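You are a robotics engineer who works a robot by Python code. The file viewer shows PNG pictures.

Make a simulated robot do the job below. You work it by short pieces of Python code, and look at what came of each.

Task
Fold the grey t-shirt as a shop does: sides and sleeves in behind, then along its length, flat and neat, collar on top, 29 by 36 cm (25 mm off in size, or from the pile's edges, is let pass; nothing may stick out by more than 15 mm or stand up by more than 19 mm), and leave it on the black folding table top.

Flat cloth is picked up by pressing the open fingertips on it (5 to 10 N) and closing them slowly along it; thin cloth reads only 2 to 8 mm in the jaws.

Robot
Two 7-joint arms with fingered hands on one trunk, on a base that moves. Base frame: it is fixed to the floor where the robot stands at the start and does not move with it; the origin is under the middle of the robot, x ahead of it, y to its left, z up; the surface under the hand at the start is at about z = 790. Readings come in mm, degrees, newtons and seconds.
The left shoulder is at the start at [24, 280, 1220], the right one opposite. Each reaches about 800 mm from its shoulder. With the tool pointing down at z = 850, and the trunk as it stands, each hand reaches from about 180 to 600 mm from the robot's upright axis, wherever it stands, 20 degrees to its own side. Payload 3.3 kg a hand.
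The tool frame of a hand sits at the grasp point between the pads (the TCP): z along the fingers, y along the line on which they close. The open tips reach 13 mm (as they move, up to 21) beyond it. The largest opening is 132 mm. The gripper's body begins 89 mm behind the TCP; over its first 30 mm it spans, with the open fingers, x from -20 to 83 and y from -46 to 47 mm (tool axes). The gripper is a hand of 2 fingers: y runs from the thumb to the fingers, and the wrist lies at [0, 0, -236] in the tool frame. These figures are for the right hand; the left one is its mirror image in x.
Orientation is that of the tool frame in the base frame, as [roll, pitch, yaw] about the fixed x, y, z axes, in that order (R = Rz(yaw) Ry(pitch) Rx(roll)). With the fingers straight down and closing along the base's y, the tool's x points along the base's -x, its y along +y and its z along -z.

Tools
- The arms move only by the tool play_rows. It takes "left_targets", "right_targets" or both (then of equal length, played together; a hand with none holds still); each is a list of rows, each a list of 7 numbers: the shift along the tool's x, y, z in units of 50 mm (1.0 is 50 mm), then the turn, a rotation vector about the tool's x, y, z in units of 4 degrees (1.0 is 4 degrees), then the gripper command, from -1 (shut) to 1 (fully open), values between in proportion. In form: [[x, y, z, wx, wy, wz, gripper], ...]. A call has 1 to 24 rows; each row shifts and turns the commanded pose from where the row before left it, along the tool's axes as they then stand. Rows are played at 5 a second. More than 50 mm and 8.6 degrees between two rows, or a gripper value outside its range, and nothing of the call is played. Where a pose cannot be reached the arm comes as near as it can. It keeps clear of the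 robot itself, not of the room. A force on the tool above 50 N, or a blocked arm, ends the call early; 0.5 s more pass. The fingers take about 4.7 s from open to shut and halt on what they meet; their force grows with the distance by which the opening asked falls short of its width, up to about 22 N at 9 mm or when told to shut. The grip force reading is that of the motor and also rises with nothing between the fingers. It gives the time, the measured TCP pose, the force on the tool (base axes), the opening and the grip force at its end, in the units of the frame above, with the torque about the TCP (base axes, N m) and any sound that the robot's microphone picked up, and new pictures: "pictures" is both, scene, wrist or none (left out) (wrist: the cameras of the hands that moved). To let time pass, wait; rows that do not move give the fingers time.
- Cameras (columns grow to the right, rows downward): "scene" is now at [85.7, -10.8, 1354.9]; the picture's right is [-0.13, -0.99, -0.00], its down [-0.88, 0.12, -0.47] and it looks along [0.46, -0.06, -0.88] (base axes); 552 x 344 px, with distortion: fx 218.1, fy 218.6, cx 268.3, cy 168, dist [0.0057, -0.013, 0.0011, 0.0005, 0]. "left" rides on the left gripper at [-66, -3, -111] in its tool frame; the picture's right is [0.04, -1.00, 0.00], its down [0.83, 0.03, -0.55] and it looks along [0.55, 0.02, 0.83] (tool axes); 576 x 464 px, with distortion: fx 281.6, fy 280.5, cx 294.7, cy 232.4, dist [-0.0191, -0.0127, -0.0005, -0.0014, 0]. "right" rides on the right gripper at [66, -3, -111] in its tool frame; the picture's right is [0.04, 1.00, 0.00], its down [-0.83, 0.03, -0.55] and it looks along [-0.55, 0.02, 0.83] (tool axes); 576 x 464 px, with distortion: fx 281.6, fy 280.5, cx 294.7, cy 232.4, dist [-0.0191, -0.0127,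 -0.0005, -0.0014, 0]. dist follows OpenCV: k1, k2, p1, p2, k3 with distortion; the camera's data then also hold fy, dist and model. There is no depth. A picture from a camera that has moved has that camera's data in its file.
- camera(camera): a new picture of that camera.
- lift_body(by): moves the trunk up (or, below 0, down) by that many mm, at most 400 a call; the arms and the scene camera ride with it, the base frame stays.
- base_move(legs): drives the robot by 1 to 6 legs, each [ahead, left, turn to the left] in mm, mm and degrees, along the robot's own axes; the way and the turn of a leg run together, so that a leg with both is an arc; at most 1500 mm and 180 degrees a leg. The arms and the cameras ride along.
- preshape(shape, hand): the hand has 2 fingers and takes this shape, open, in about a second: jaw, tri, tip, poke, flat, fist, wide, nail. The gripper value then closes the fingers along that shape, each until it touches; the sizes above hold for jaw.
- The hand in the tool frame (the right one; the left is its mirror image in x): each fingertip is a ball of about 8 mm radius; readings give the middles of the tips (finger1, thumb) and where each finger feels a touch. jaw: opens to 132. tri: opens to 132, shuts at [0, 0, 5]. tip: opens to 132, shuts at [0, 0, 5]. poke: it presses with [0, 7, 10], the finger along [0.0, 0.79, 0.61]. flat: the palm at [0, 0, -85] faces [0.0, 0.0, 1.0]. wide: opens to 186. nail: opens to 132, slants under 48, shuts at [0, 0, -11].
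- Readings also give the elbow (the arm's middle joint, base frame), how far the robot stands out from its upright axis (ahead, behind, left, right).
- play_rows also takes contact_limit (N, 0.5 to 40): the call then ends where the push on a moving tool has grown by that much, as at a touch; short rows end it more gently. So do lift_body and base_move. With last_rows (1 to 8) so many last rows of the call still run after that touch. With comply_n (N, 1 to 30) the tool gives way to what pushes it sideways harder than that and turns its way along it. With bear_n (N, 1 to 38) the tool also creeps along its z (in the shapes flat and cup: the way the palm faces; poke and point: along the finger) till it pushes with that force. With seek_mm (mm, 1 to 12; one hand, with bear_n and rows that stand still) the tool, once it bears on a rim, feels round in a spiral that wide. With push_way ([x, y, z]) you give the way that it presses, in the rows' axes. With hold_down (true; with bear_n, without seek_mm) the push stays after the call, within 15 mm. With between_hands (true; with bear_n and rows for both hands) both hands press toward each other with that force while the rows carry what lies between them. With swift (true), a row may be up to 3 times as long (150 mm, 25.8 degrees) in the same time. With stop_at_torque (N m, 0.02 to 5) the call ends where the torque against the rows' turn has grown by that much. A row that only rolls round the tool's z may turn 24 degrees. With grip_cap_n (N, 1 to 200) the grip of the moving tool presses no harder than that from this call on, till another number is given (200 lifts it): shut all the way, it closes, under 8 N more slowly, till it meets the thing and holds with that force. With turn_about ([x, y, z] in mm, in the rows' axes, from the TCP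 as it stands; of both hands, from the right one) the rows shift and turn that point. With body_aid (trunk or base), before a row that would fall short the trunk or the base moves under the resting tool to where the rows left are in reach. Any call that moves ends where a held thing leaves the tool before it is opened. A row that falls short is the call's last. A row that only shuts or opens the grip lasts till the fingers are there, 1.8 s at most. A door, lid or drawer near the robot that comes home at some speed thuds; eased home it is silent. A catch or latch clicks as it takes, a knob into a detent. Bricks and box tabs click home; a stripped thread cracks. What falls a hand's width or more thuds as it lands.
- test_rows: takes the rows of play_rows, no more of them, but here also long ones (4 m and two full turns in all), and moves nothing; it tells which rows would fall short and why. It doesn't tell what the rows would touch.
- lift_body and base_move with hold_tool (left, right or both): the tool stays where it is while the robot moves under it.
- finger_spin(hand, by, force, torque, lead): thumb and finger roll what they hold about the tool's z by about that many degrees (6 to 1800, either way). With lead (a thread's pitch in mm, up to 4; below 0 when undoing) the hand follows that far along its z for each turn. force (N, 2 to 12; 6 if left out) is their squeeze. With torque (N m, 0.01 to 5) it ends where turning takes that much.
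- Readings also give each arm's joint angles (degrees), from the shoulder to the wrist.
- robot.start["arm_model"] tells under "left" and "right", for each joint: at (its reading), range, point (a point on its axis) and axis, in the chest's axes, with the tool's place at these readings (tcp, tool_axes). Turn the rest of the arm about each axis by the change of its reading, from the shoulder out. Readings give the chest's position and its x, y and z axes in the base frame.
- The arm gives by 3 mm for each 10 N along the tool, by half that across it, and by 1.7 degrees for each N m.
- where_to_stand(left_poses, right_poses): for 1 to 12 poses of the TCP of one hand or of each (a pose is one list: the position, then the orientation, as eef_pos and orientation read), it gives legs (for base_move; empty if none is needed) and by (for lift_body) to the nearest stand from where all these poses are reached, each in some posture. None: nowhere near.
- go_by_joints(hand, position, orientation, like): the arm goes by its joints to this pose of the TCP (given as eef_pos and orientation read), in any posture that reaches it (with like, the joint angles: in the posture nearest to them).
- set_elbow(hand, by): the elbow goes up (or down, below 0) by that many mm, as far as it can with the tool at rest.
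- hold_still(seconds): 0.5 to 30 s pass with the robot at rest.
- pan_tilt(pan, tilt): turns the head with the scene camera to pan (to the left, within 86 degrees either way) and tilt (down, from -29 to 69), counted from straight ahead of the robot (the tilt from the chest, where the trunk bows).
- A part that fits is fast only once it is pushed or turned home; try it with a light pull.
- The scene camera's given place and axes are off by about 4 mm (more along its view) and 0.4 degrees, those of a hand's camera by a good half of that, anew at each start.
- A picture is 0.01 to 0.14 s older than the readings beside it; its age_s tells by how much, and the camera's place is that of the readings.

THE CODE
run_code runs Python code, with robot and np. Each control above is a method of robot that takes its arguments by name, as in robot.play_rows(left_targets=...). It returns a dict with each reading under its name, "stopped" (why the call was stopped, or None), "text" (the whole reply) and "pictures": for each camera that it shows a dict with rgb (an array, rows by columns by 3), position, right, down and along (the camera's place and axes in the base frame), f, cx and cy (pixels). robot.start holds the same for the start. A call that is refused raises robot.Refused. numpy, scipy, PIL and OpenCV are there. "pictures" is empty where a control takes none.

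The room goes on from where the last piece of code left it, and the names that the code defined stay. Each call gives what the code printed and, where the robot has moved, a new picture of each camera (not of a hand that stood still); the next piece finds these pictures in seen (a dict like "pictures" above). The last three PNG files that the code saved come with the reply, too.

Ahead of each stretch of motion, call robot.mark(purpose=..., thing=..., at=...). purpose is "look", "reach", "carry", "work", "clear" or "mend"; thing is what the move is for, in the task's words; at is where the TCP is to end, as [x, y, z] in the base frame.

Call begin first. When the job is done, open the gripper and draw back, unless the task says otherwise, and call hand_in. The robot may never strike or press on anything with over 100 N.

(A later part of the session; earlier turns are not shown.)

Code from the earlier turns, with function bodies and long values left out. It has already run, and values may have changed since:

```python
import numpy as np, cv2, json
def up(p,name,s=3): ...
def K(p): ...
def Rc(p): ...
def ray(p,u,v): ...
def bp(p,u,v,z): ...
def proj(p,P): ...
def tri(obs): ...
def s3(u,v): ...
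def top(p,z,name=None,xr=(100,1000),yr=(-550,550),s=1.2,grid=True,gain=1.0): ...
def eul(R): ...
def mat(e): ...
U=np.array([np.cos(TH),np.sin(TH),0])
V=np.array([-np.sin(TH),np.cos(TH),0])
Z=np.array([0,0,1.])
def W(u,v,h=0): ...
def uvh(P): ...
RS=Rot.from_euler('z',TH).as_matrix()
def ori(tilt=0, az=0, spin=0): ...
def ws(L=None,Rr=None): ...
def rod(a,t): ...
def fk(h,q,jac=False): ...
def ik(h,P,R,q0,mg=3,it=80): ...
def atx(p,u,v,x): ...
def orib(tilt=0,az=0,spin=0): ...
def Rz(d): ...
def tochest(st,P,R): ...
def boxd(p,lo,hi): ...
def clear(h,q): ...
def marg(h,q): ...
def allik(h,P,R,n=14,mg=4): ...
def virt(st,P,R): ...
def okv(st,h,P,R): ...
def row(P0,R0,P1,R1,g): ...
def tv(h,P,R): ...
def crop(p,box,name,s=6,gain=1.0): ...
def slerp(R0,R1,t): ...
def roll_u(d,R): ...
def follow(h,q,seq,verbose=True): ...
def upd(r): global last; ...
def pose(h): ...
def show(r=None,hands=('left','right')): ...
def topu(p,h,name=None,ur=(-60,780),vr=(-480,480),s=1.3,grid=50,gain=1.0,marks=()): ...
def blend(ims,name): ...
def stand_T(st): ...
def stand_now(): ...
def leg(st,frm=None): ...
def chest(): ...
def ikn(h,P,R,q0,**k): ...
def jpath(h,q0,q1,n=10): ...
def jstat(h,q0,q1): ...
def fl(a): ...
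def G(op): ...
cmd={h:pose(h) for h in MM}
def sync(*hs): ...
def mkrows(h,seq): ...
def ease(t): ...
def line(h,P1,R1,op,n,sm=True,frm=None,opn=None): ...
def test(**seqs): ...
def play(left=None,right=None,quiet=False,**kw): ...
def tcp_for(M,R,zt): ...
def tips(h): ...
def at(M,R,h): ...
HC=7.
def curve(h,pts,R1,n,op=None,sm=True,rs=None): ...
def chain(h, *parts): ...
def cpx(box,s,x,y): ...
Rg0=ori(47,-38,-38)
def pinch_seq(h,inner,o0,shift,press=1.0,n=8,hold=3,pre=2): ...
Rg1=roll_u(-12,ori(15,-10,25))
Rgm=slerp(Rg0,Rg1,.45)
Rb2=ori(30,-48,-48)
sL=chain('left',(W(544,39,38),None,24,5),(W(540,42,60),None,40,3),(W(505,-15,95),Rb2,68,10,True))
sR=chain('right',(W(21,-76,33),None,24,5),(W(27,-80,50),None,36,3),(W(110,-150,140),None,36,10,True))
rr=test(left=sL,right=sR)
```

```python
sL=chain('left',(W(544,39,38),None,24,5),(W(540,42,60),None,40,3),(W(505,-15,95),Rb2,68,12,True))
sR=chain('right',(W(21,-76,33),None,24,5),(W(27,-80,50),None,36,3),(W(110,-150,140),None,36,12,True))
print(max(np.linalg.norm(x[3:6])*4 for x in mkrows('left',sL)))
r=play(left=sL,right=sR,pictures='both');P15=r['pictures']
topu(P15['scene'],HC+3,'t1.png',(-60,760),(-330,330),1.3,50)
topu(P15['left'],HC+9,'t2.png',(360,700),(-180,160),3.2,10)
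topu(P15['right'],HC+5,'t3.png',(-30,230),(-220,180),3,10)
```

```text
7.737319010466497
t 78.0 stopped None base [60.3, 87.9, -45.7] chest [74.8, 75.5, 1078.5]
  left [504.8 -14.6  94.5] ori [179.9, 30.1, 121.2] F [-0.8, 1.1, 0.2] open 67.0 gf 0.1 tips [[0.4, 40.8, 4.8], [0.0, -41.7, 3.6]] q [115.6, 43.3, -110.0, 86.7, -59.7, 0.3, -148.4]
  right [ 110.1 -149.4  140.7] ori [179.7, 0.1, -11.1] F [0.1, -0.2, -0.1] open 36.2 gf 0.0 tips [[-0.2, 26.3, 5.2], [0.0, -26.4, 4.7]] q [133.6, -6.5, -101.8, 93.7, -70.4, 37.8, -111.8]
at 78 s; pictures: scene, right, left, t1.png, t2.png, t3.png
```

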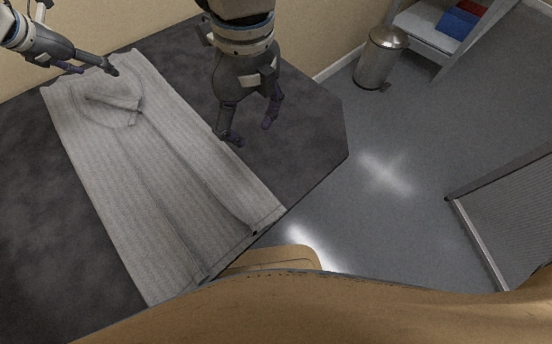

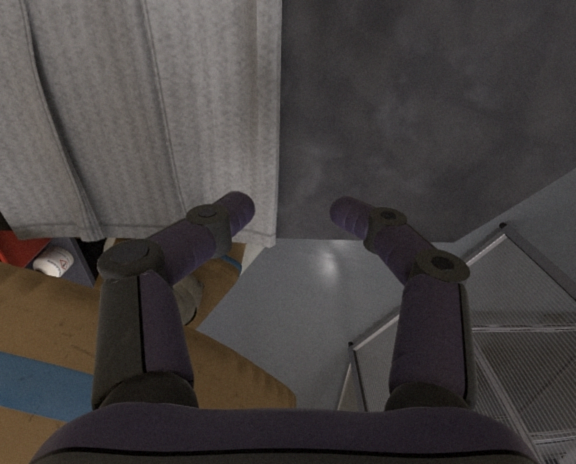

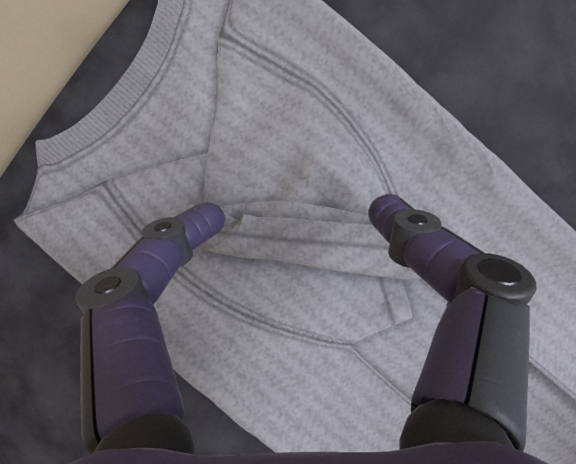

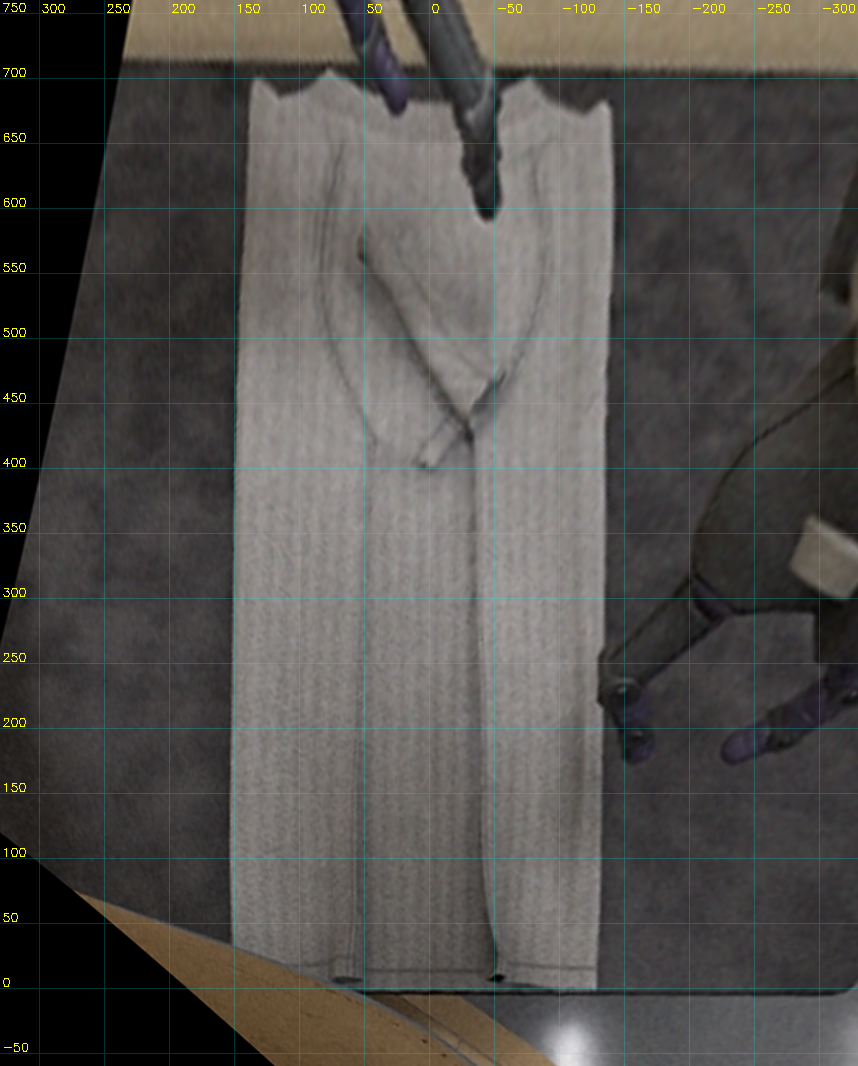

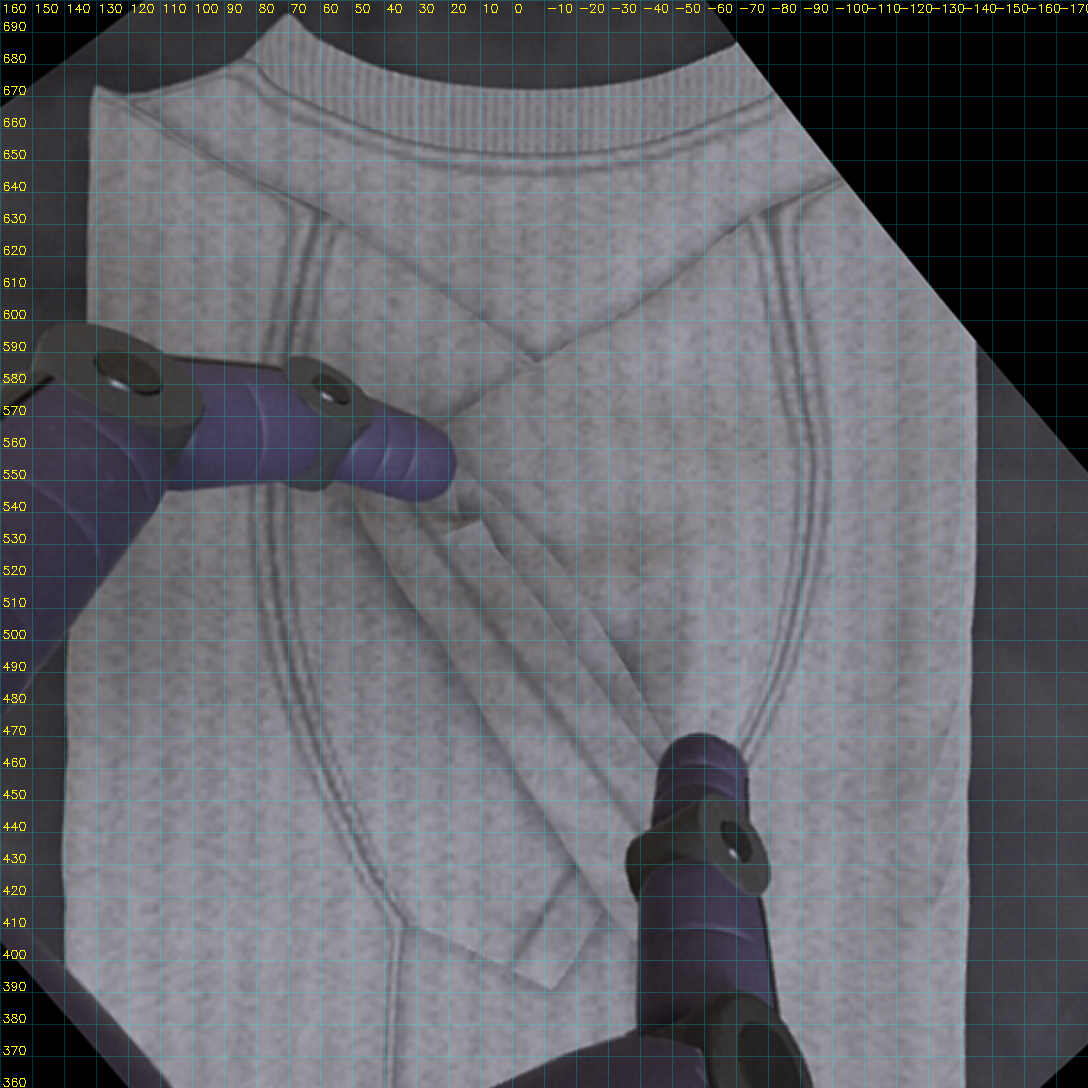

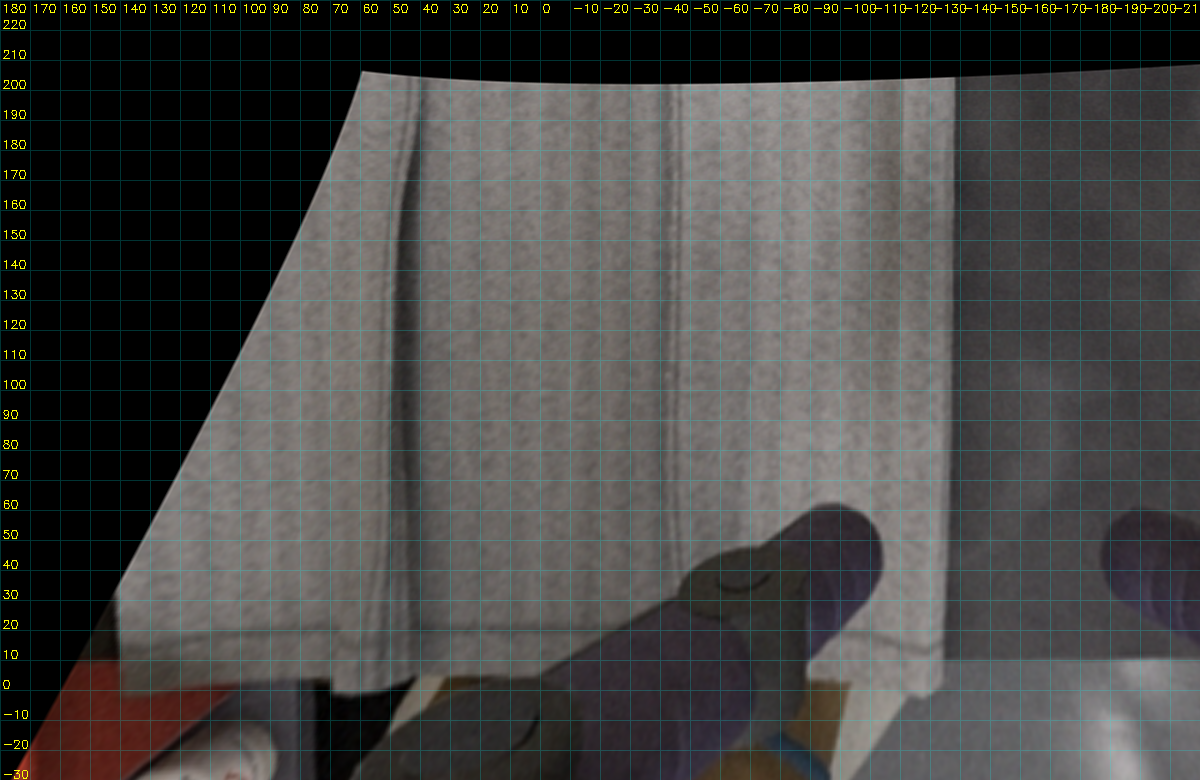

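```python
dS=-0.54*U+0.84*V
M0=W(503,-14,0)-dS*26
s1=curve('left',[at(M0-dS*2,Rb2,48),at(M0,Rb2,26),at(M0+dS*14,Rb2,23.2)],Rb2,7)
s2=line('left',at(M0+dS*62,Rb2,23),Rb2,68,8,False,s1[-1])
s3_=line('left',at(M0+dS*88,Rb2,24),Rb2,68,5,False,s2[-1])
sL=s1+s2+s3_
print(np.array([uvh(s[0]) for s in s1]))
rr=test(left=sL)
if 'every row' in rr['text']:
    robot.mark(purpose='work',thing='grey t-shirt, smooth the right cuff',at=fl(sL[-1][0]))
    r=play(left=sL,pictures='both');P16=r['pictures'];print(tips('left'))
    crop(P16['left'],(100,40,500,340),'c1.png',3,1.2)
    crop(P16['scene'],(30,40,190,160),'c2.png',7,1.2)
```

```text
[[507.2 -19.   89.3]
 [510.5 -25.   79.8]
 [514.  -31.4  66.9]
 [516.7 -36.   50.4]
 [516.8 -36.2  34.3]
 [512.4 -29.3  28.1]
 [507.8 -22.2  27.5]]
every row is in reach
left fingertips at the last pose, as now bent (base frame): [[705.0, -17.0, 809.0], [633.0, -60.0, 810.0]]
t 82.3 stopped None base [60.3, 87.9, -45.7] chest [74.7, 76.1, 1079.2]
  left [468.7  40.3  28.4] ori [180.0, 30.2, 121.3] F [-1.0, 0.6, -0.1] open 67.4 gf 0.0 tips [[-0.6, 41.6, 4.2], [0.0, -41.7, 3.6]] q [110.5, 56.2, -113.2, 104.4, -53.4, -10.6, -147.2]
[array([501.3,  66.3,  25.1]), array([439.1,  10.9,  25.3])]
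at 82 s; pictures: scene, left, c1.png, c2.png
```

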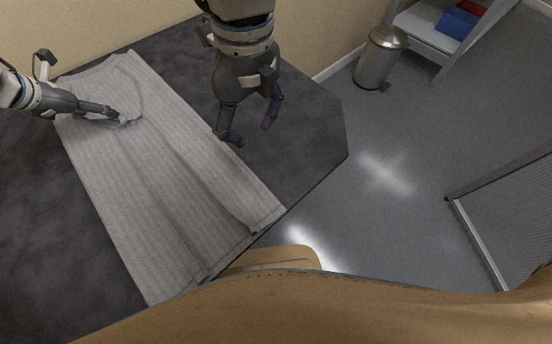

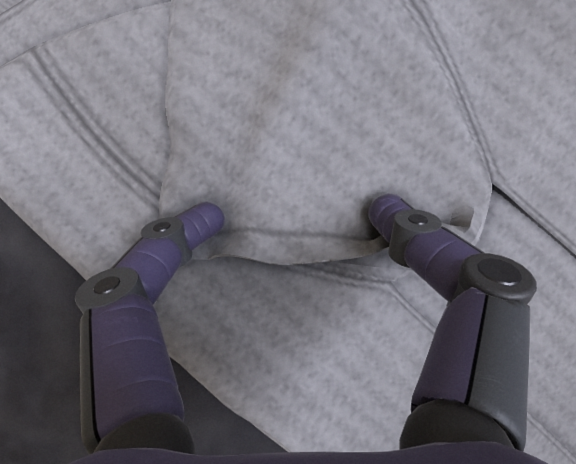

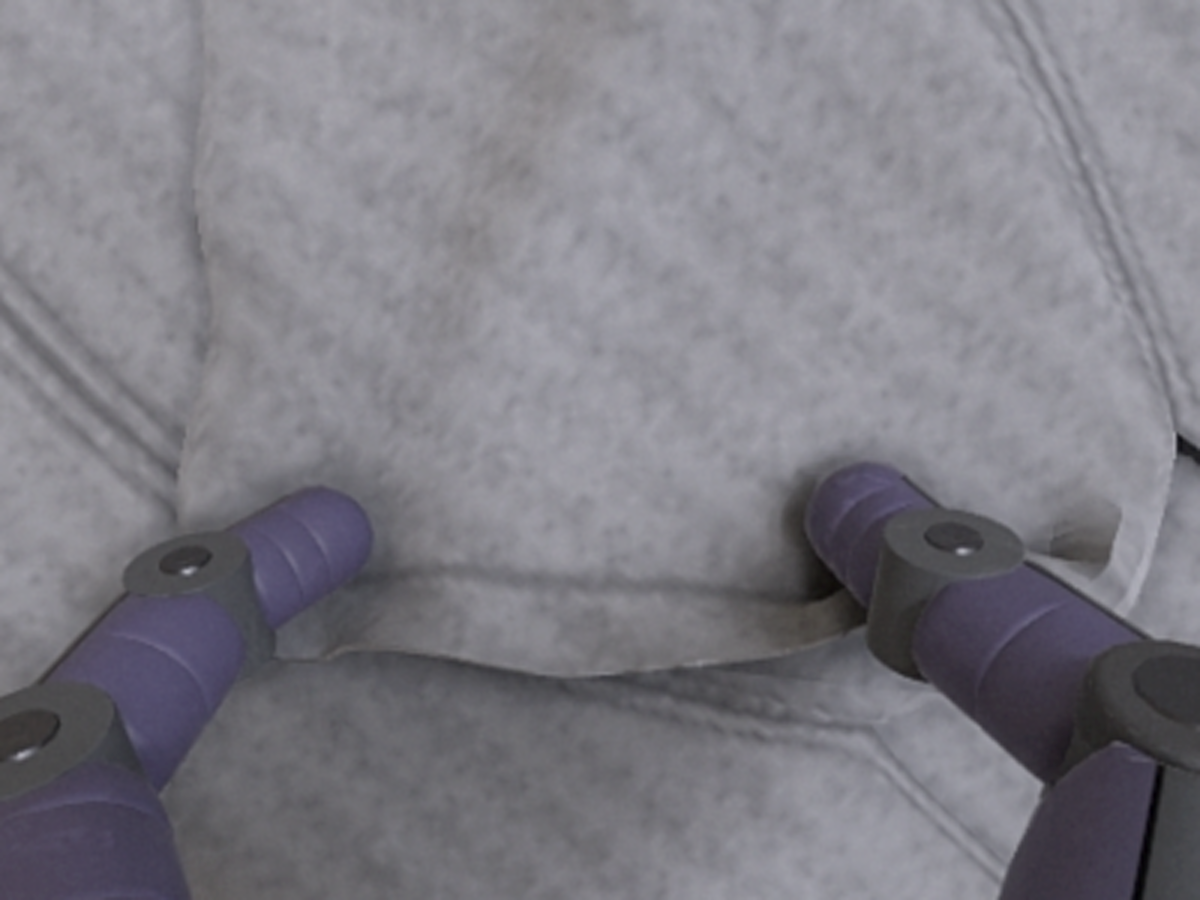

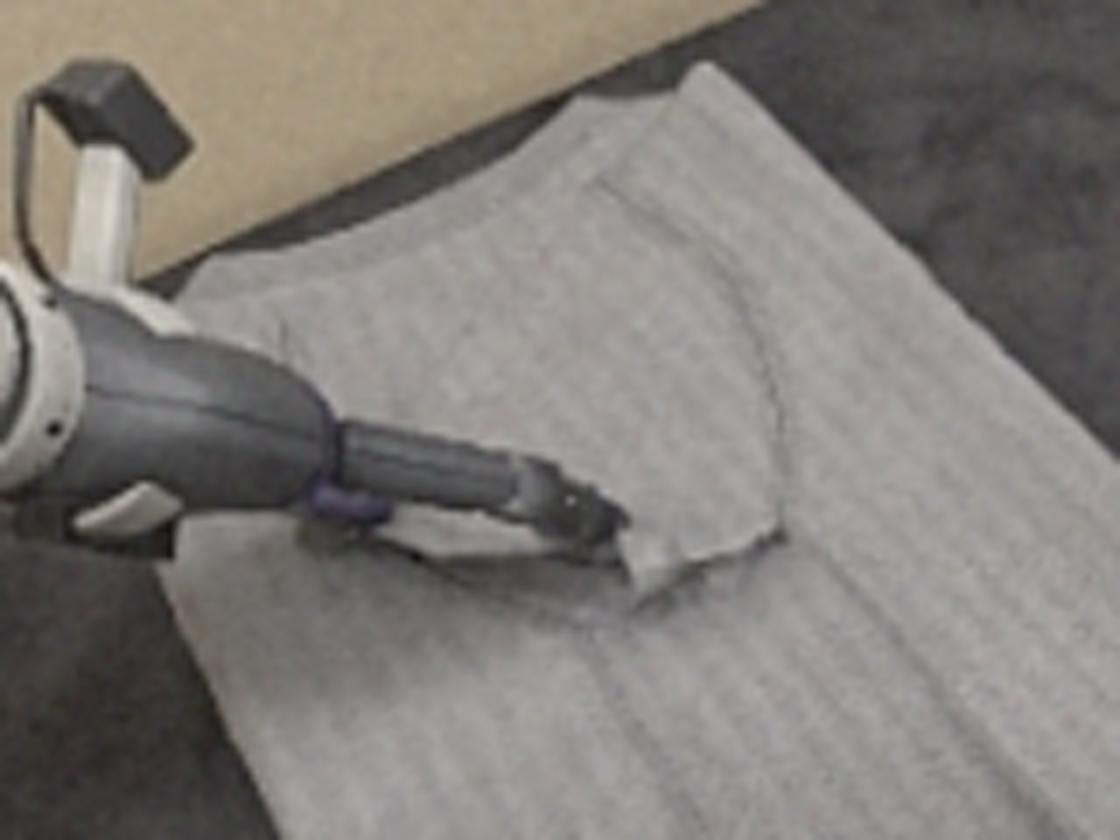

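```python
Pc=cmd['left'][0];d2=-0.75*U+0.66*V
sL=chain('left',(Pc+d2*34-Z*1.5,None,None,7),(Pc+d2*46+Z*18,None,None,2),(Pc+d2*50+Z*70,None,None,4,True))
r=play(left=sL,pictures='both');P17=r['pictures'];print(tips('left'))
crop(P17['left'],(60,0,520,300),'c1.png',2.6,1.2)
crop(P17['scene'],(30,40,300,310),'c2.png',4,1.2)
topu(P17['scene'],HC+3,'t1.png',(-60,760),(-330,330),1.3,50)
```

```text
t 85.6 stopped None base [60.3, 87.9, -45.7] chest [74.6, 76.2, 1078.7]
  left [430.1  73.6  97.5] ori [180.0, 30.1, 121.3] F [-0.8, 0.8, 0.4] open 67.4 gf 0.1 tips [[-0.6, 41.6, 4.2], [0.0, -41.7, 3.6]] q [124.0, 63.4, -110.4, 118.2, -66.8, -5.4, -138.8]
[array([462.7,  99.6,  94.2]), array([400.5,  44.2,  94.4])]
at 86 s; pictures: scene, left, c1.png, c2.png, t1.png
```

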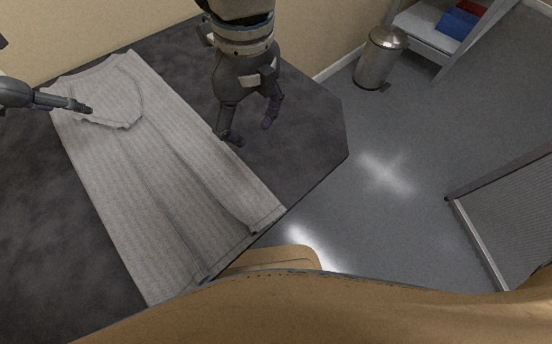

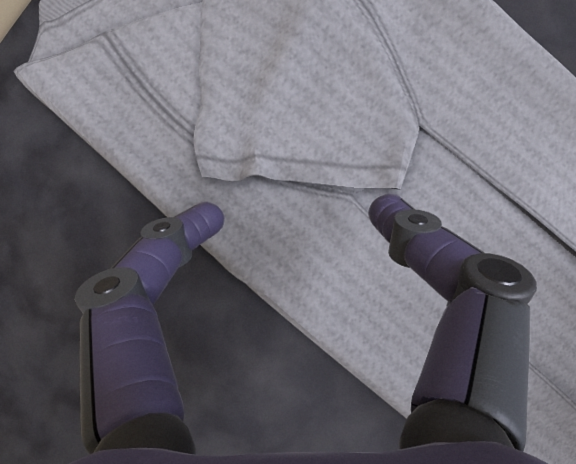

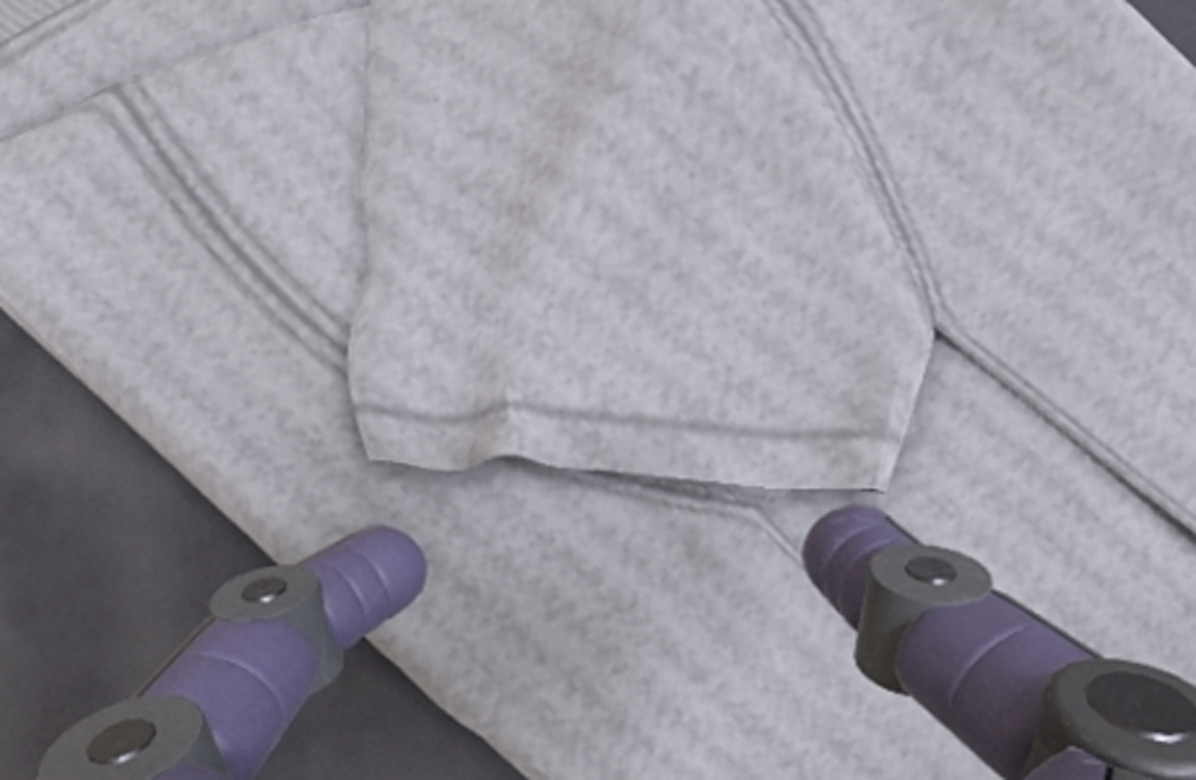

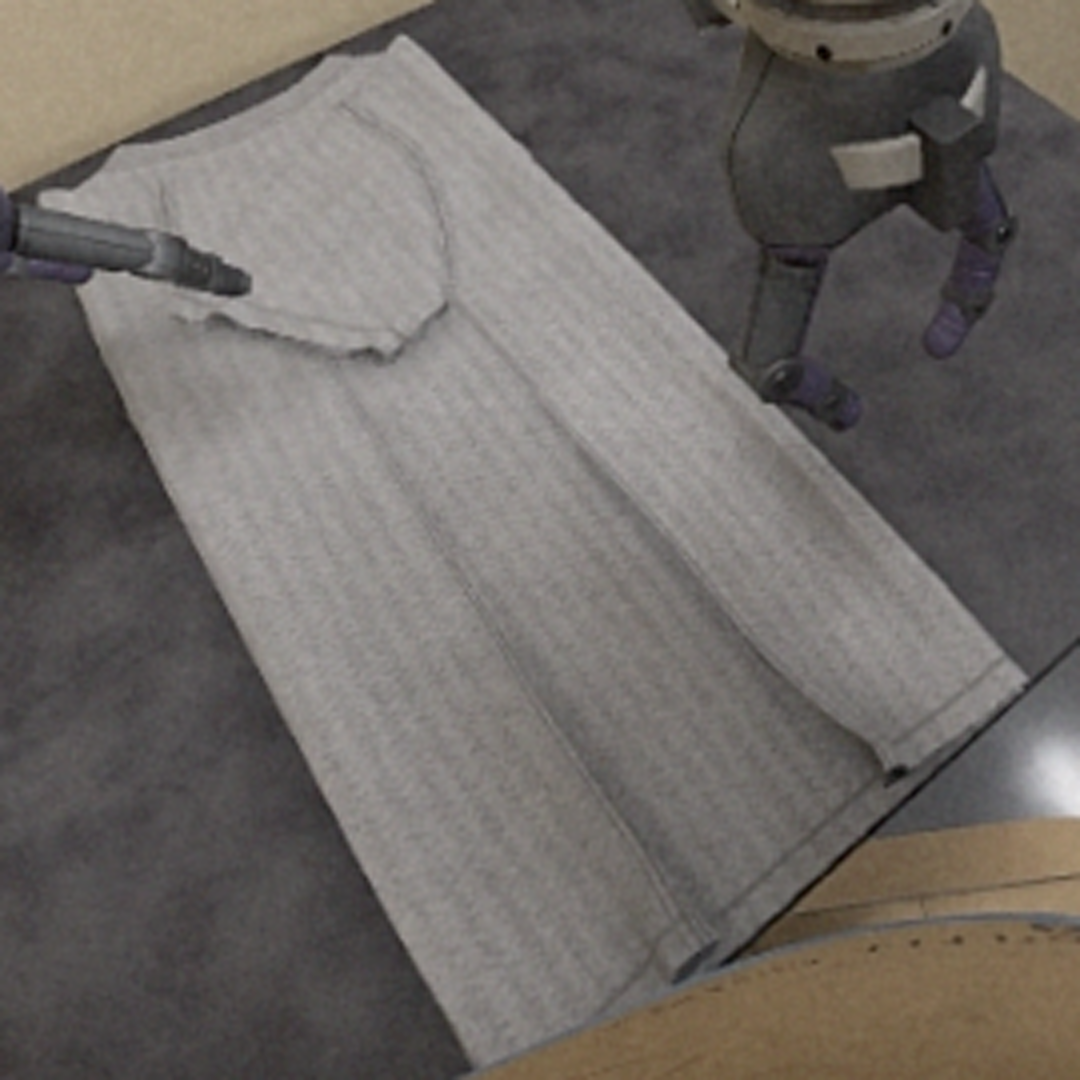

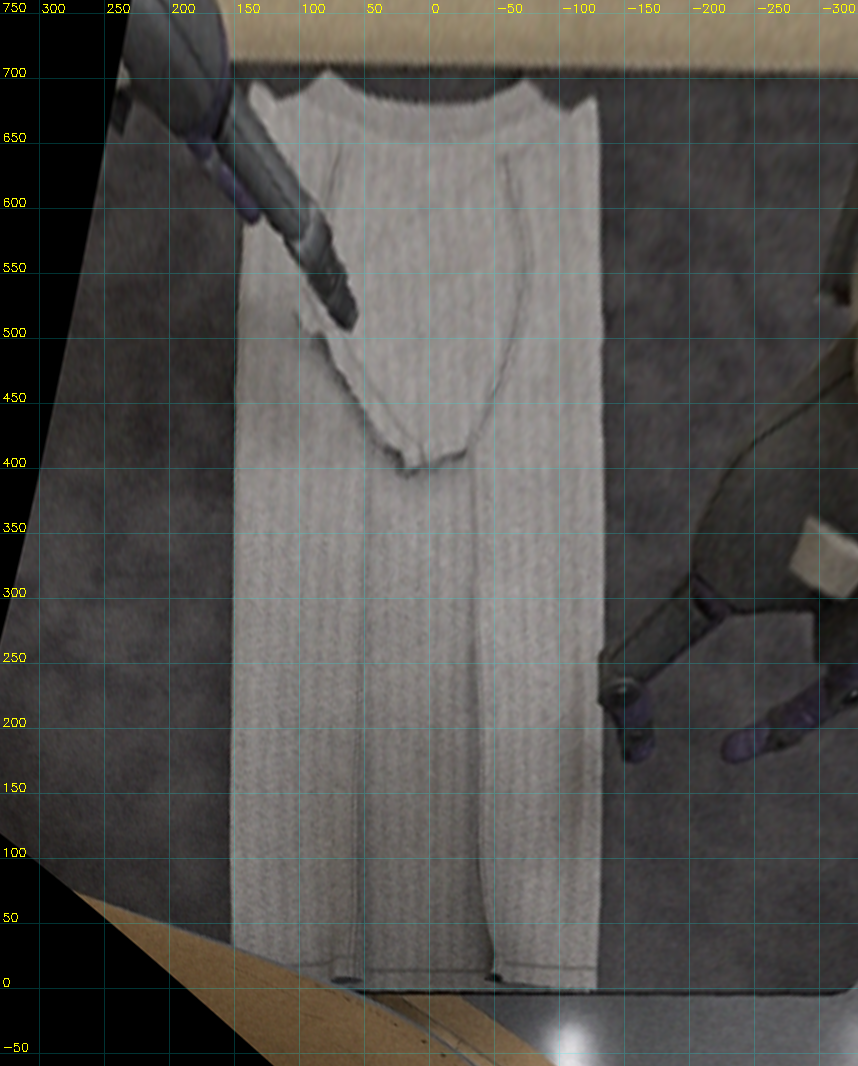

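```python
def side(h,tilt): # closing in the u-z plane, camera outboard
    return ori(tilt,0,90 if h=='left' else 90)
for h in ('left','right'):
    R=side(h,0);print(h,'camera dir (u,v)',RS.T@(R[:,0]*(-1 if h=='left' else 1)))
```

```text
left camera dir (u,v) [0. 1. 0.]
right camera dir (u,v) [-0. -1.  0.]
at 86 s; pictures: none, as the robot has not moved
```

```python
sE=(-520,8,0,-140);sF=(-165,8,0,-140)
plan=[(sE,-120,140,0),(sE,-90,90,40),(sE,-70,30,70),(sE,-40,10,85),(sE,-10,8,85),(sE,-100,50,60),(sE,-190,120,30),(sE,-260,200,5),(sE,-250,260,10),(sE,-200,270,15),(sF,155-60,260,15),(sF,200,140,0),(sF,320,28,-10)]
for h,v,q0 in (('left',116,[133,-5,-100,95,-70,35,-20]),('right',-101,[133,-5,-100,95,-70,35,-20])):
    print(h);follow(h,np.array(q0,float),[(st,W(u,v,hh),side(h,tl)) for st,u,hh,tl in plan])
```

```text
left
   [-120.  116.  140.] [ 130.2    5.4 -110.6   88.1  -74.8   36.5   -9.1] err 0 marg 9 clr 102 elb [-244.7  289.7  458.2]
   [-90. 116.  90.] [ 127.5    0.9 -114.5  125.2  -73.3  -19.3   32.8] err 0 marg 11 clr 86 elb [-237.2  267.3  445.1]
   [-70. 116.  30.] [ 114.1  -21.  -140.9  120.6  -82.   -51.7   64.6] err 39 marg 2 clr 52 elb [-229.8  167.2  364.5]
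   [-40. 116.  10.] [ 102.8  -21.  -145.   102.6  -82.   -60.    56.3] err 67 marg 2 clr 61 elb [-220.2  168.7  311.8]
   [-10. 116.   8.] [  96.   -21.  -145.    89.9  -82.   -63.4   50.2] err 51 marg 2 clr 63 elb [-219.9  168.6  280. ]
   [-100.  116.   50.] [ 122.6  -21.  -131.7  130.4  -82.   -40.2   67.4] err 22 marg 2 clr 41 elb [-245.6  164.3  403.9]
   [-190.  116.  120.] [ 141.     1.2 -103.4  139.2  -68.8    1.7   46.2] err 0 marg 5 clr 17 elb [-283.   267.2  502.7]
   [-260.  116.  200.] [147.9  14.4 -94.7 124.6 -65.6  42.6  27.7] err 0 marg 18 clr 82 elb [-314.7  333.4  525.9]
   [-250.  116.  260.] [157.4  14.3 -94.6 117.3 -70.1  49.4  19.9] err 0 marg 13 clr 83 elb [-355.   333.3  551. ]
   [-200.  116.  270.] [ 158.    12.  -101.1  110.5  -71.1   44.6   11.3] err 0 marg 12 clr 124 elb [-354.5  322.2  552.4]
   [ 95. 116. 260.] [159.4  14.9 -90.8 123.1 -69.   46.7  26.9] err 0 marg 11 clr 63 elb [-11.1 336.3 555.8]
   [200. 116. 140.] [ 136.1    7.6 -113.4  100.9  -65.    37.8    3. ] err 0 marg 19 clr 109 elb [ 92.6 301.4 481.1]
   [320. 116.  28.] [ 109.1  -16.3 -145.    38.3  -64.1   62.   -32. ] err 6 marg 2 clr 68 elb [139.8 190.8 343.1]
right
   [-120. -101.  140.] [ 130.1    5.7 -110.5   88.3  -74.7   36.3   -9. ] err 0 marg 9 clr 100 elb [-244.3 -274.8  458.5]
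   [ -90. -101.   90.] [ 127.4    1.1 -114.4  125.3  -73.2  -19.4   32.8] err 0 marg 11 clr 87 elb [-236.7 -252.1  445.3]
   [ -70. -101.   30.] [ 114.   -21.  -140.9  120.6  -82.   -51.8   64.8] err 39 marg 2 clr 51 elb [-229.6 -151.3  364.6]
   [ -40. -101.   10.] [ 102.8  -21.  -145.   102.6  -82.   -60.1   56.4] err 67 marg 2 clr 60 elb [-220.  -152.9  311.9]
   [ -10. -101.    8.] [  95.9  -21.  -145.    89.8  -82.   -63.5   50.4] err 51 marg 2 clr 62 elb [-219.8 -152.9  280. ]
   [-100. -101.   50.] [ 122.6  -21.  -131.8  130.5  -82.   -40.3   67.6] err 22 marg 2 clr 40 elb [-245.4 -148.2  404. ]
   [-190. -101.  120.] [ 141.     1.4 -103.4  139.4  -68.7    1.5   46.3] err 0 marg 5 clr 18 elb [-282.7 -251.7  503.3]
   [-260. -101.  200.] [147.9  14.7 -94.7 124.8 -65.4  42.5  27.8] err 0 marg 19 clr 82 elb [-314.5 -318.4  526.5]
   [-250. -101.  260.] [157.3  14.7 -94.6 117.6 -69.9  49.3  20.1] err 0 marg 13 clr 83 elb [-354.7 -318.4  551.5]
   [-200. -101.  270.] [ 157.9   12.4 -101.1  110.8  -71.    44.4   11.4] err 0 marg 12 clr 124 elb [-354.  -307.3  552.9]
   [  95. -101.  260.] [159.3  15.3 -90.8 123.4 -68.9  46.6  27. ] err 0 marg 11 clr 63 elb [ -10.6 -321.4  556.3]
   [ 200. -101.  140.] [ 136.     7.9 -113.3  101.1  -65.    37.6    3. ] err 0 marg 19 clr 107 elb [  93.  -286.4  481.5]
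   [ 320. -101.   28.] [ 109.   -16.2 -145.    38.3  -64.    62.   -31.9] err 5 marg 2 clr 67 elb [ 140.1 -175.4  343.3]
at 86 s; pictures: none, as the robot has not moved
```

```python
def manifold(h,st,P,R,n=10):
    p,r=tochest(st,P,R);sols=[]
    for q,m,c,e in allik(h,p,r,n,mg=2):
        if q[1]>100 or any(np.abs(q-s).max()<12 for s in sols): continue
        sols.append(q)
        for sg in (1,-1):
            qq=q.copy();prev=None
            for k in range(60):
                nn=np.linalg.svd(fk(h,qq,True)[3])[2][-1]
                nn=nn*sg if prev is None else nn*np.sign(nn@prev)
                prev=nn;q2,er,_=ik(h,p,r,qq+nn*7,mg=2,it=8)
                if er>1 or np.abs(q2-qq).max()<1.5: break
                qq=q2;sols.append(qq)
    return np.array(sols)
def swivel(h,q):
    P,R,pts=fk(h,q);s=pts[1];w=pts[5];a=(w-s)/np.linalg.norm(w-s);e=pts[3]-s;e-=a*(e@a)
    dn=-Z-a*(-Z@a);dn/=np.linalg.norm(dn);o=np.cross(a,dn)*(1 if h=='left' else -1)
    return np.degrees(np.arctan2(e@o,e@dn))
for st,u,hh,tl in [(sE,-120,140,0),(sE,-90,90,40),(sE,-70,30,70),(sE,-10,8,75),(sE,-10,8,85),((-600,8,0,-140),-10,8,80),((-600,8,0,-140),-10,8,65),(sE,-100,50,60),(sE,-190,120,30),(sE,-260,200,5),(sF,320,28,0)]:
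    so=manifold('left',st,W(u,116,hh),side('left',tl))
    if len(so)==0: print(u,hh,tl,'none');continue
    sw=np.array([swivel('left',q) for q in so]);m=np.array([marg('left',q) for q in so]);b=m.argmax()
    print(st[0],u,hh,tl,'swivel',np.sort(sw)[::max(1,len(sw)//9)],'max %.0f'%sw.max(),'best %.0f m%.0f'%(sw[b],m[b]),so[b])
```

```text
-520 -120 140 0 swivel [134.6 138.1 141.5 144.8 147.9 151.  154.  156.9 159.7 162.5 165.3 168.  170.4] max 170 best 151 m24 [ 137.6    3.  -122.6   91.7  -59.1   42.7   -2.3]
-520 -90 90 40 swivel [-178.7 -175.1  138.1  142.5  146.8  151.1  155.4  159.7  164.   168.3  172.6  177. ] max 177 best 155 m18 [ 135.    -3.2 -122.5  125.8  -62.1  -17.5   34.3]
-520 -70 30 70 swivel [-28.8 -14.8  -0.9  59.8  69.7  78.5  86.7  94.6 102.4 110.3 118.5] max 123 best -6 m14 [  4.3  -7.  -53.3 120.3  70.2 -34.3 142.1]
-520 -10 8 75 swivel [101.2 104.5 107.2 109.5 111.6 113.7 115.8 117.8 119.9 121.9 124. ] max 124 best 116 m21 [  85.7   11.4 -126.1  107.5  -15.8  -94.4  -39.1]
-520 -10 8 85 swivel [44.4] max 44 best 44 m2 [  33.5   10.8  -87.8   92.3   82.   -34.2 -169.8]
-600 -10 8 80 swivel [-21.4  23.4  45.8  69.3  92.2 110.4 121.1 128.2 135.1 145.4] max 159 best 96 m22 [  70.6   10.7 -125.5   81.    61.   -70.4 -113.1]
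-600 -10 8 65 swivel [-17.4   5.5  45.1  64.4  78.9  91.  103.9 120.8 143. ] max 160 best 76 m43 [  63.6   19.9  -92.3   92.6   20.2  -71.9 -107.2]
-520 -100 50 60 swivel [ 20.2  30.3  41.2  51.5  61.1  70.5  79.8  89.2  99.  109.3 120.1] max 120 best 77 m7 [  65.7   23.6  -95.3  132.    -1.4 -108.4  -83.9]
-190 120 30 none
-520 -260 200 5 swivel [127.5 131.3 135.1 138.7 142.3 145.9 149.4 153.  156.5 159.9 163.4] max 163 best 142 m19 [149.6  14.3 -96.7 124.7 -63.1  43.   28.1]
-165 320 28 0 swivel [143.9 146.  148.1 150.2 152.3 154.4 156.5 158.6 160.7 162.8 164.8 165.6] max 166 best 154 m17 [ 113.8   -5.9 -127.8   60.   -63.9   36.4  -22.3]
at 86 s; pictures: none, as the robot has not moved
```

```python
for ub in (-600,-640,-680):
  sE=(ub,8,0,-140)
  plan=[(sE,-200,140,0),(sE,-140,110,25),(sE,-100,75,50),(sE,-70,35,70),(sE,-45,14,78),(sE,-10,8,78),(sE,-70,35,60),(sE,-140,85,38),(sE,-200,140,20),(sE,-260,200,8),(sE,-260,260,10)]
  print(ub);follow('left',np.array([133,-5,-100,95,-70,35,-20.]),[(st,W(u,116,hh),side('left',tl)) for st,u,hh,tl in plan])
```

```text
-600
   [-200.  116.  140.] [ 130.2    5.4 -110.6   88.1  -74.8   36.5   -9.1] err 0 marg 9 clr 102 elb [-324.7  289.7  458.2]
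   [-140.  116.  110.] [ 127.7    7.8 -112.2  104.4  -67.7    3.3    5.6] err 0 marg 16 clr 109 elb [-317.8  301.8  447. ]
   [-100.  116.   75.] [ 120.6   -0.8 -122.8  113.7  -69.4  -34.1   25. ] err 0 marg 15 clr 90 elb [-299.8  260.6  410.4]
   [-70. 116.  35.] [ 105.8  -18.4 -142.3  102.3  -82.   -57.3   53.1] err 0 marg 2 clr 65 elb [-296.9  179.9  327.6]
   [-45. 116.  14.] [  94.5  -17.3 -145.    87.8  -82.   -68.6   48.5] err 1 marg 2 clr 71 elb [-293.2  186.   273. ]
   [-10. 116.   8.] [  95.2  -11.  -143.2   83.2  -57.4  -70.1   20.8] err 0 marg 4 clr 85 elb [-283.6  215.8  277.1]
   [-70. 116.  35.] [ 104.9   -1.6 -123.9  104.5  -75.2  -55.    24.1] err 0 marg 9 clr 101 elb [-278.4  256.7  333.1]
   [-140.  116.   85.] [ 119.1    6.5 -108.6  115.8  -77.5  -20.2   19.1] err 0 marg 7 clr 108 elb [-298.   294.5  409.5]
   [-200.  116.  140.] [ 129.4   10.8 -100.2  112.6  -77.6   11.2   11.7] err 0 marg 6 clr 116 elb [-326.3  315.6  458.2]
   [-260.  116.  200.] [139.4  11.8 -96.6 108.6 -78.9  35.    8.1] err 0 marg 5 clr 120 elb [-360.1  320.6  498.3]
   [-260.  116.  260.] [ 150.4   10.2 -100.1  101.4  -79.2   44.4    1.3] err 0 marg 5 clr 123 elb [-401.   312.7  533.6]
-640
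   [-200.  116.  140.] [ 129.1   -0.3 -117.6   73.2  -74.6   41.3  -19.5] err 0 marg 9 clr 88 elb [-361.   261.7  450.3]
   [-140.  116.  110.] [ 125.7    6.  -115.    92.9  -65.5    5.5   -3.5] err 0 marg 18 clr 105 elb [-351.7  293.3  437.1]
   [-100.  116.   75.] [ 118.1    2.2 -123.1  104.   -62.7  -33.1   11.3] err 0 marg 21 clr 100 elb [-333.9  275.9  398.7]
   [-70. 116.  35.] [ 102.8   -5.8 -133.6   95.   -65.2  -63.1   21.2] err 0 marg 13 clr 94 elb [-319.4  238.5  318.4]
   [-45. 116.  14.] [  95.9   -9.  -141.5   83.8  -53.8  -70.5   15.5] err 0 marg 5 clr 89 elb [-321.1  225.3  281.3]
   [-10. 116.   8.] [  94.9   -6.9 -144.1   76.3  -33.9  -66.    -2.9] err 0 marg 3 clr 95 elb [-319.2  236.4  275.5]
   [-70. 116.  35.] [ 101.2    5.1 -118.9   96.1  -61.5  -55.7    0.3] err 0 marg 22 clr 118 elb [-314.9  289.6  316.6]
   [-140.  116.   85.] [ 112.4    9.3 -103.3  104.5  -78.9  -22.8    5.2] err 0 marg 5 clr 119 elb [-327.7  308.1  379.7]
   [-200.  116.  140.] [ 125.8   10.  -100.8  101.1  -79.3    9.7    1. ] err 0 marg 5 clr 114 elb [-356.   311.5  442.7]
   [-260.  116.  200.] [ 138.4    9.1 -102.3   97.8  -79.1   34.7   -2. ] err 0 marg 5 clr 113 elb [-393.9  307.5  493.5]
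   [-260.  116.  260.] [ 148.8    6.6 -106.6   90.8  -79.3   44.3   -8.3] err 0 marg 5 clr 112 elb [-431.6  294.9  528. ]
-680
   [-200.  116.  140.] [ 126.6   -9.5 -129.6   53.6  -74.    51.9  -31.1] err 0 marg 10 clr 66 elb [-398.1  218.8  431.5]
   [-140.  116.  110.] [ 122.3    3.3 -116.1   79.2  -65.2    7.9  -13.2] err 0 marg 19 clr 99 elb [-383.5  279.8  421.3]
   [-100.  116.   75.] [ 114.7    3.9 -122.2   93.3  -57.3  -31.    -1.3] err 0 marg 25 clr 106 elb [-368.1  284.1  383. ]
   [-70. 116.  35.] [ 102.    -1.5 -133.7   87.5  -45.9  -60.2   -0.7] err 0 marg 13 clr 104 elb [-356.2  260.   315. ]
   [-45. 116.  14.] [  95.5   -5.9 -143.2   76.3  -32.1  -65.5   -5.7] err 0 marg 4 clr 97 elb [-358.2  241.1  278.6]
   [-10. 116.   8.] [  91.8   -5.5 -143.9   65.   -20.   -58.7  -18. ] err 0 marg 3 clr 98 elb [-359.4  243.5  259.9]
   [-70. 116.  35.] [ 100.     6.3 -119.4   86.6  -48.8  -51.3  -14.9] err 0 marg 28 clr 121 elb [-354.6  295.7  310.7]
   [-140.  116.   85.] [ 109.8    9.3 -102.5   92.8  -74.9  -22.7   -7.2] err 0 marg 9 clr 121 elb [-364.1  308.3  367. ]
   [-200.  116.  140.] [ 123.     7.8 -101.9   88.2  -79.7    9.2   -9.8] err 0 marg 4 clr 109 elb [-388.1  300.5  430.1]
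   [-260.  116.  200.] [ 136.9    5.2 -107.8   85.2  -79.3   35.8  -12.2] err 0 marg 5 clr 102 elb [-426.7  288.1  486.6]
   [-260.  116.  260.] [ 146.8    1.6 -113.4   78.1  -79.4   46.2  -18.3] err 0 marg 5 clr 98 elb [-461.3  270.4  519.3]
at 86 s; pictures: none, as the robot has not moved
```

```python
Rs=ori(46,-35,-35)
Ms=W(620,-100,0)
s1=curve('left',[W(540,-20,85),at(Ms+V*3,Rs,38)],Rs,13,op=12)
s2=line('left',at(Ms,Rs,18.3),Rs,12,4,True,s1[-1])
sL=s1+s2
sR=line('right',W(145,-294,150),ori(8,-35,55),36,17,False)
print(max(np.linalg.norm(x[3:6])*4 for x in mkrows('right',sR)))
rr=test(left=sL,right=sR)
if 'every row' in rr['text']:
    robot.mark(purpose='mend',thing='grey t-shirt, right shoulder fold',at=fl(at(Ms-V*25,Rs,18.3)))
    r=play(left=sL,right=sR,pictures='both');print(tips('left'));P18=r['pictures']
    topu(P18['left'],13,'t2.png',(520,730),(-200,30),4,10,marks=[t[:2] for t in tips('left')])
```

```text
7.350839626394543
every row is in reach
left fingertips at the last pose, as now bent (base frame): [[821.0, -174.0, 803.0], [760.0, -232.0, 804.0]]
right fingertips at the last pose, as now bent (base frame): [[269.0, -285.0, 927.0], [306.0, -323.0, 934.0]]
t 89.6 stopped None base [60.3, 87.9, -45.7] chest [74.6, 74.4, 1077.9]
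  left [617.9 -98.3  21.7] ori [-179.8, 46.0, 134.3] F [-0.3, 1.1, 2.2] open 12.5 gf 0.1 tips [[0.6, 14.2, 4.9], [-0.2, -13.9, 4.8]] q [95.7, 25.4, -112.3, 52.1, -33.3, -9.1, -150.0]
  right [ 145.3 -294.   150.4] ori [-171.8, 0.0, -135.8] F [-0.1, -0.2, 0.2] open 36.2 gf 0.0 tips [[-0.2, 26.3, 5.2], [0.0, -26.4, 4.7]] q [133.5, 6.3, -112.9, 89.5, -71.2, 30.9, -7.6]
[array([628.6, -88.5,  17.8]), array([ 612.9, -111.8,   18.5])]
at 90 s; pictures: scene, right, left, t2.png
```

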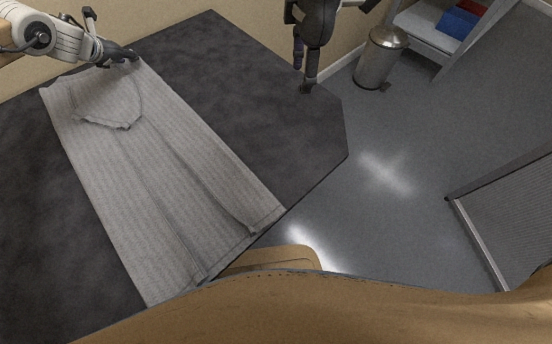

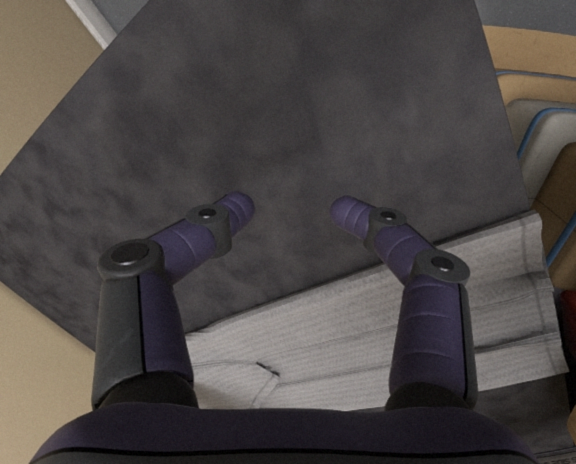

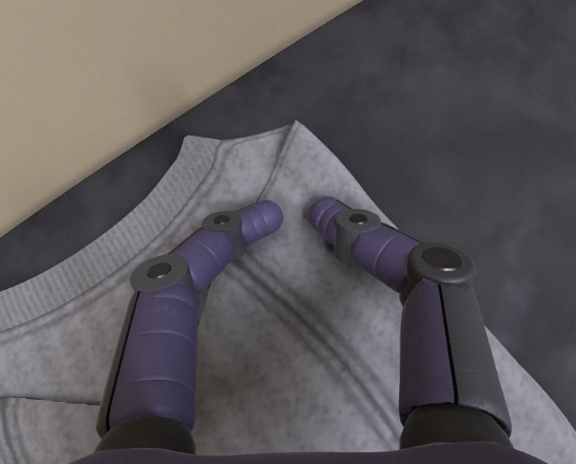

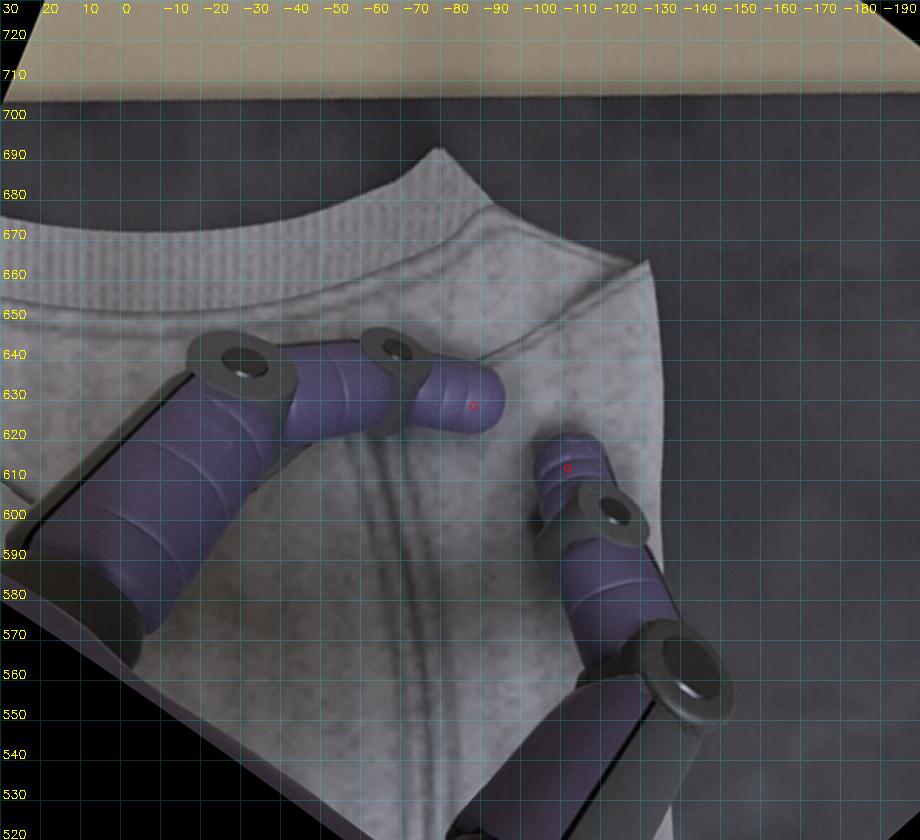

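```python
r=play(left=line('left',cmd['left'][0]-V*20+U*5+Z*.4,None,None,5,False),pictures='both');print(tips('left'));P19=r['pictures']
topu(P19['left'],13,'t2.png',(520,730),(-200,30),4,10,marks=[t[:2] for t in tips('left')])
blend([topu(q_['scene'],10,None,(-60,760),(-240,240),1.2,50) for q_ in (P17,P19)],'t1.png')
```

```text
t 91.1 stopped None base [60.3, 87.9, -45.7] chest [74.5, 74.3, 1077.9]
  left [ 622.5 -118.1   22.1] ori [-179.9, 45.9, 134.2] F [-0.9, 1.8, 1.4] open 10.8 gf 0.0 tips [[0.3, 14.1, 6.3], [-0.1, -14.6, 4.8]] q [94.4, 19.4, -112.6, 42.4, -33.5, -5.2, -150.9]
[array([ 634.1, -109. ,   17.5]), array([ 617. , -132.1,   18.8])]
at 91 s; pictures: scene, left, t2.png, t1.png
```

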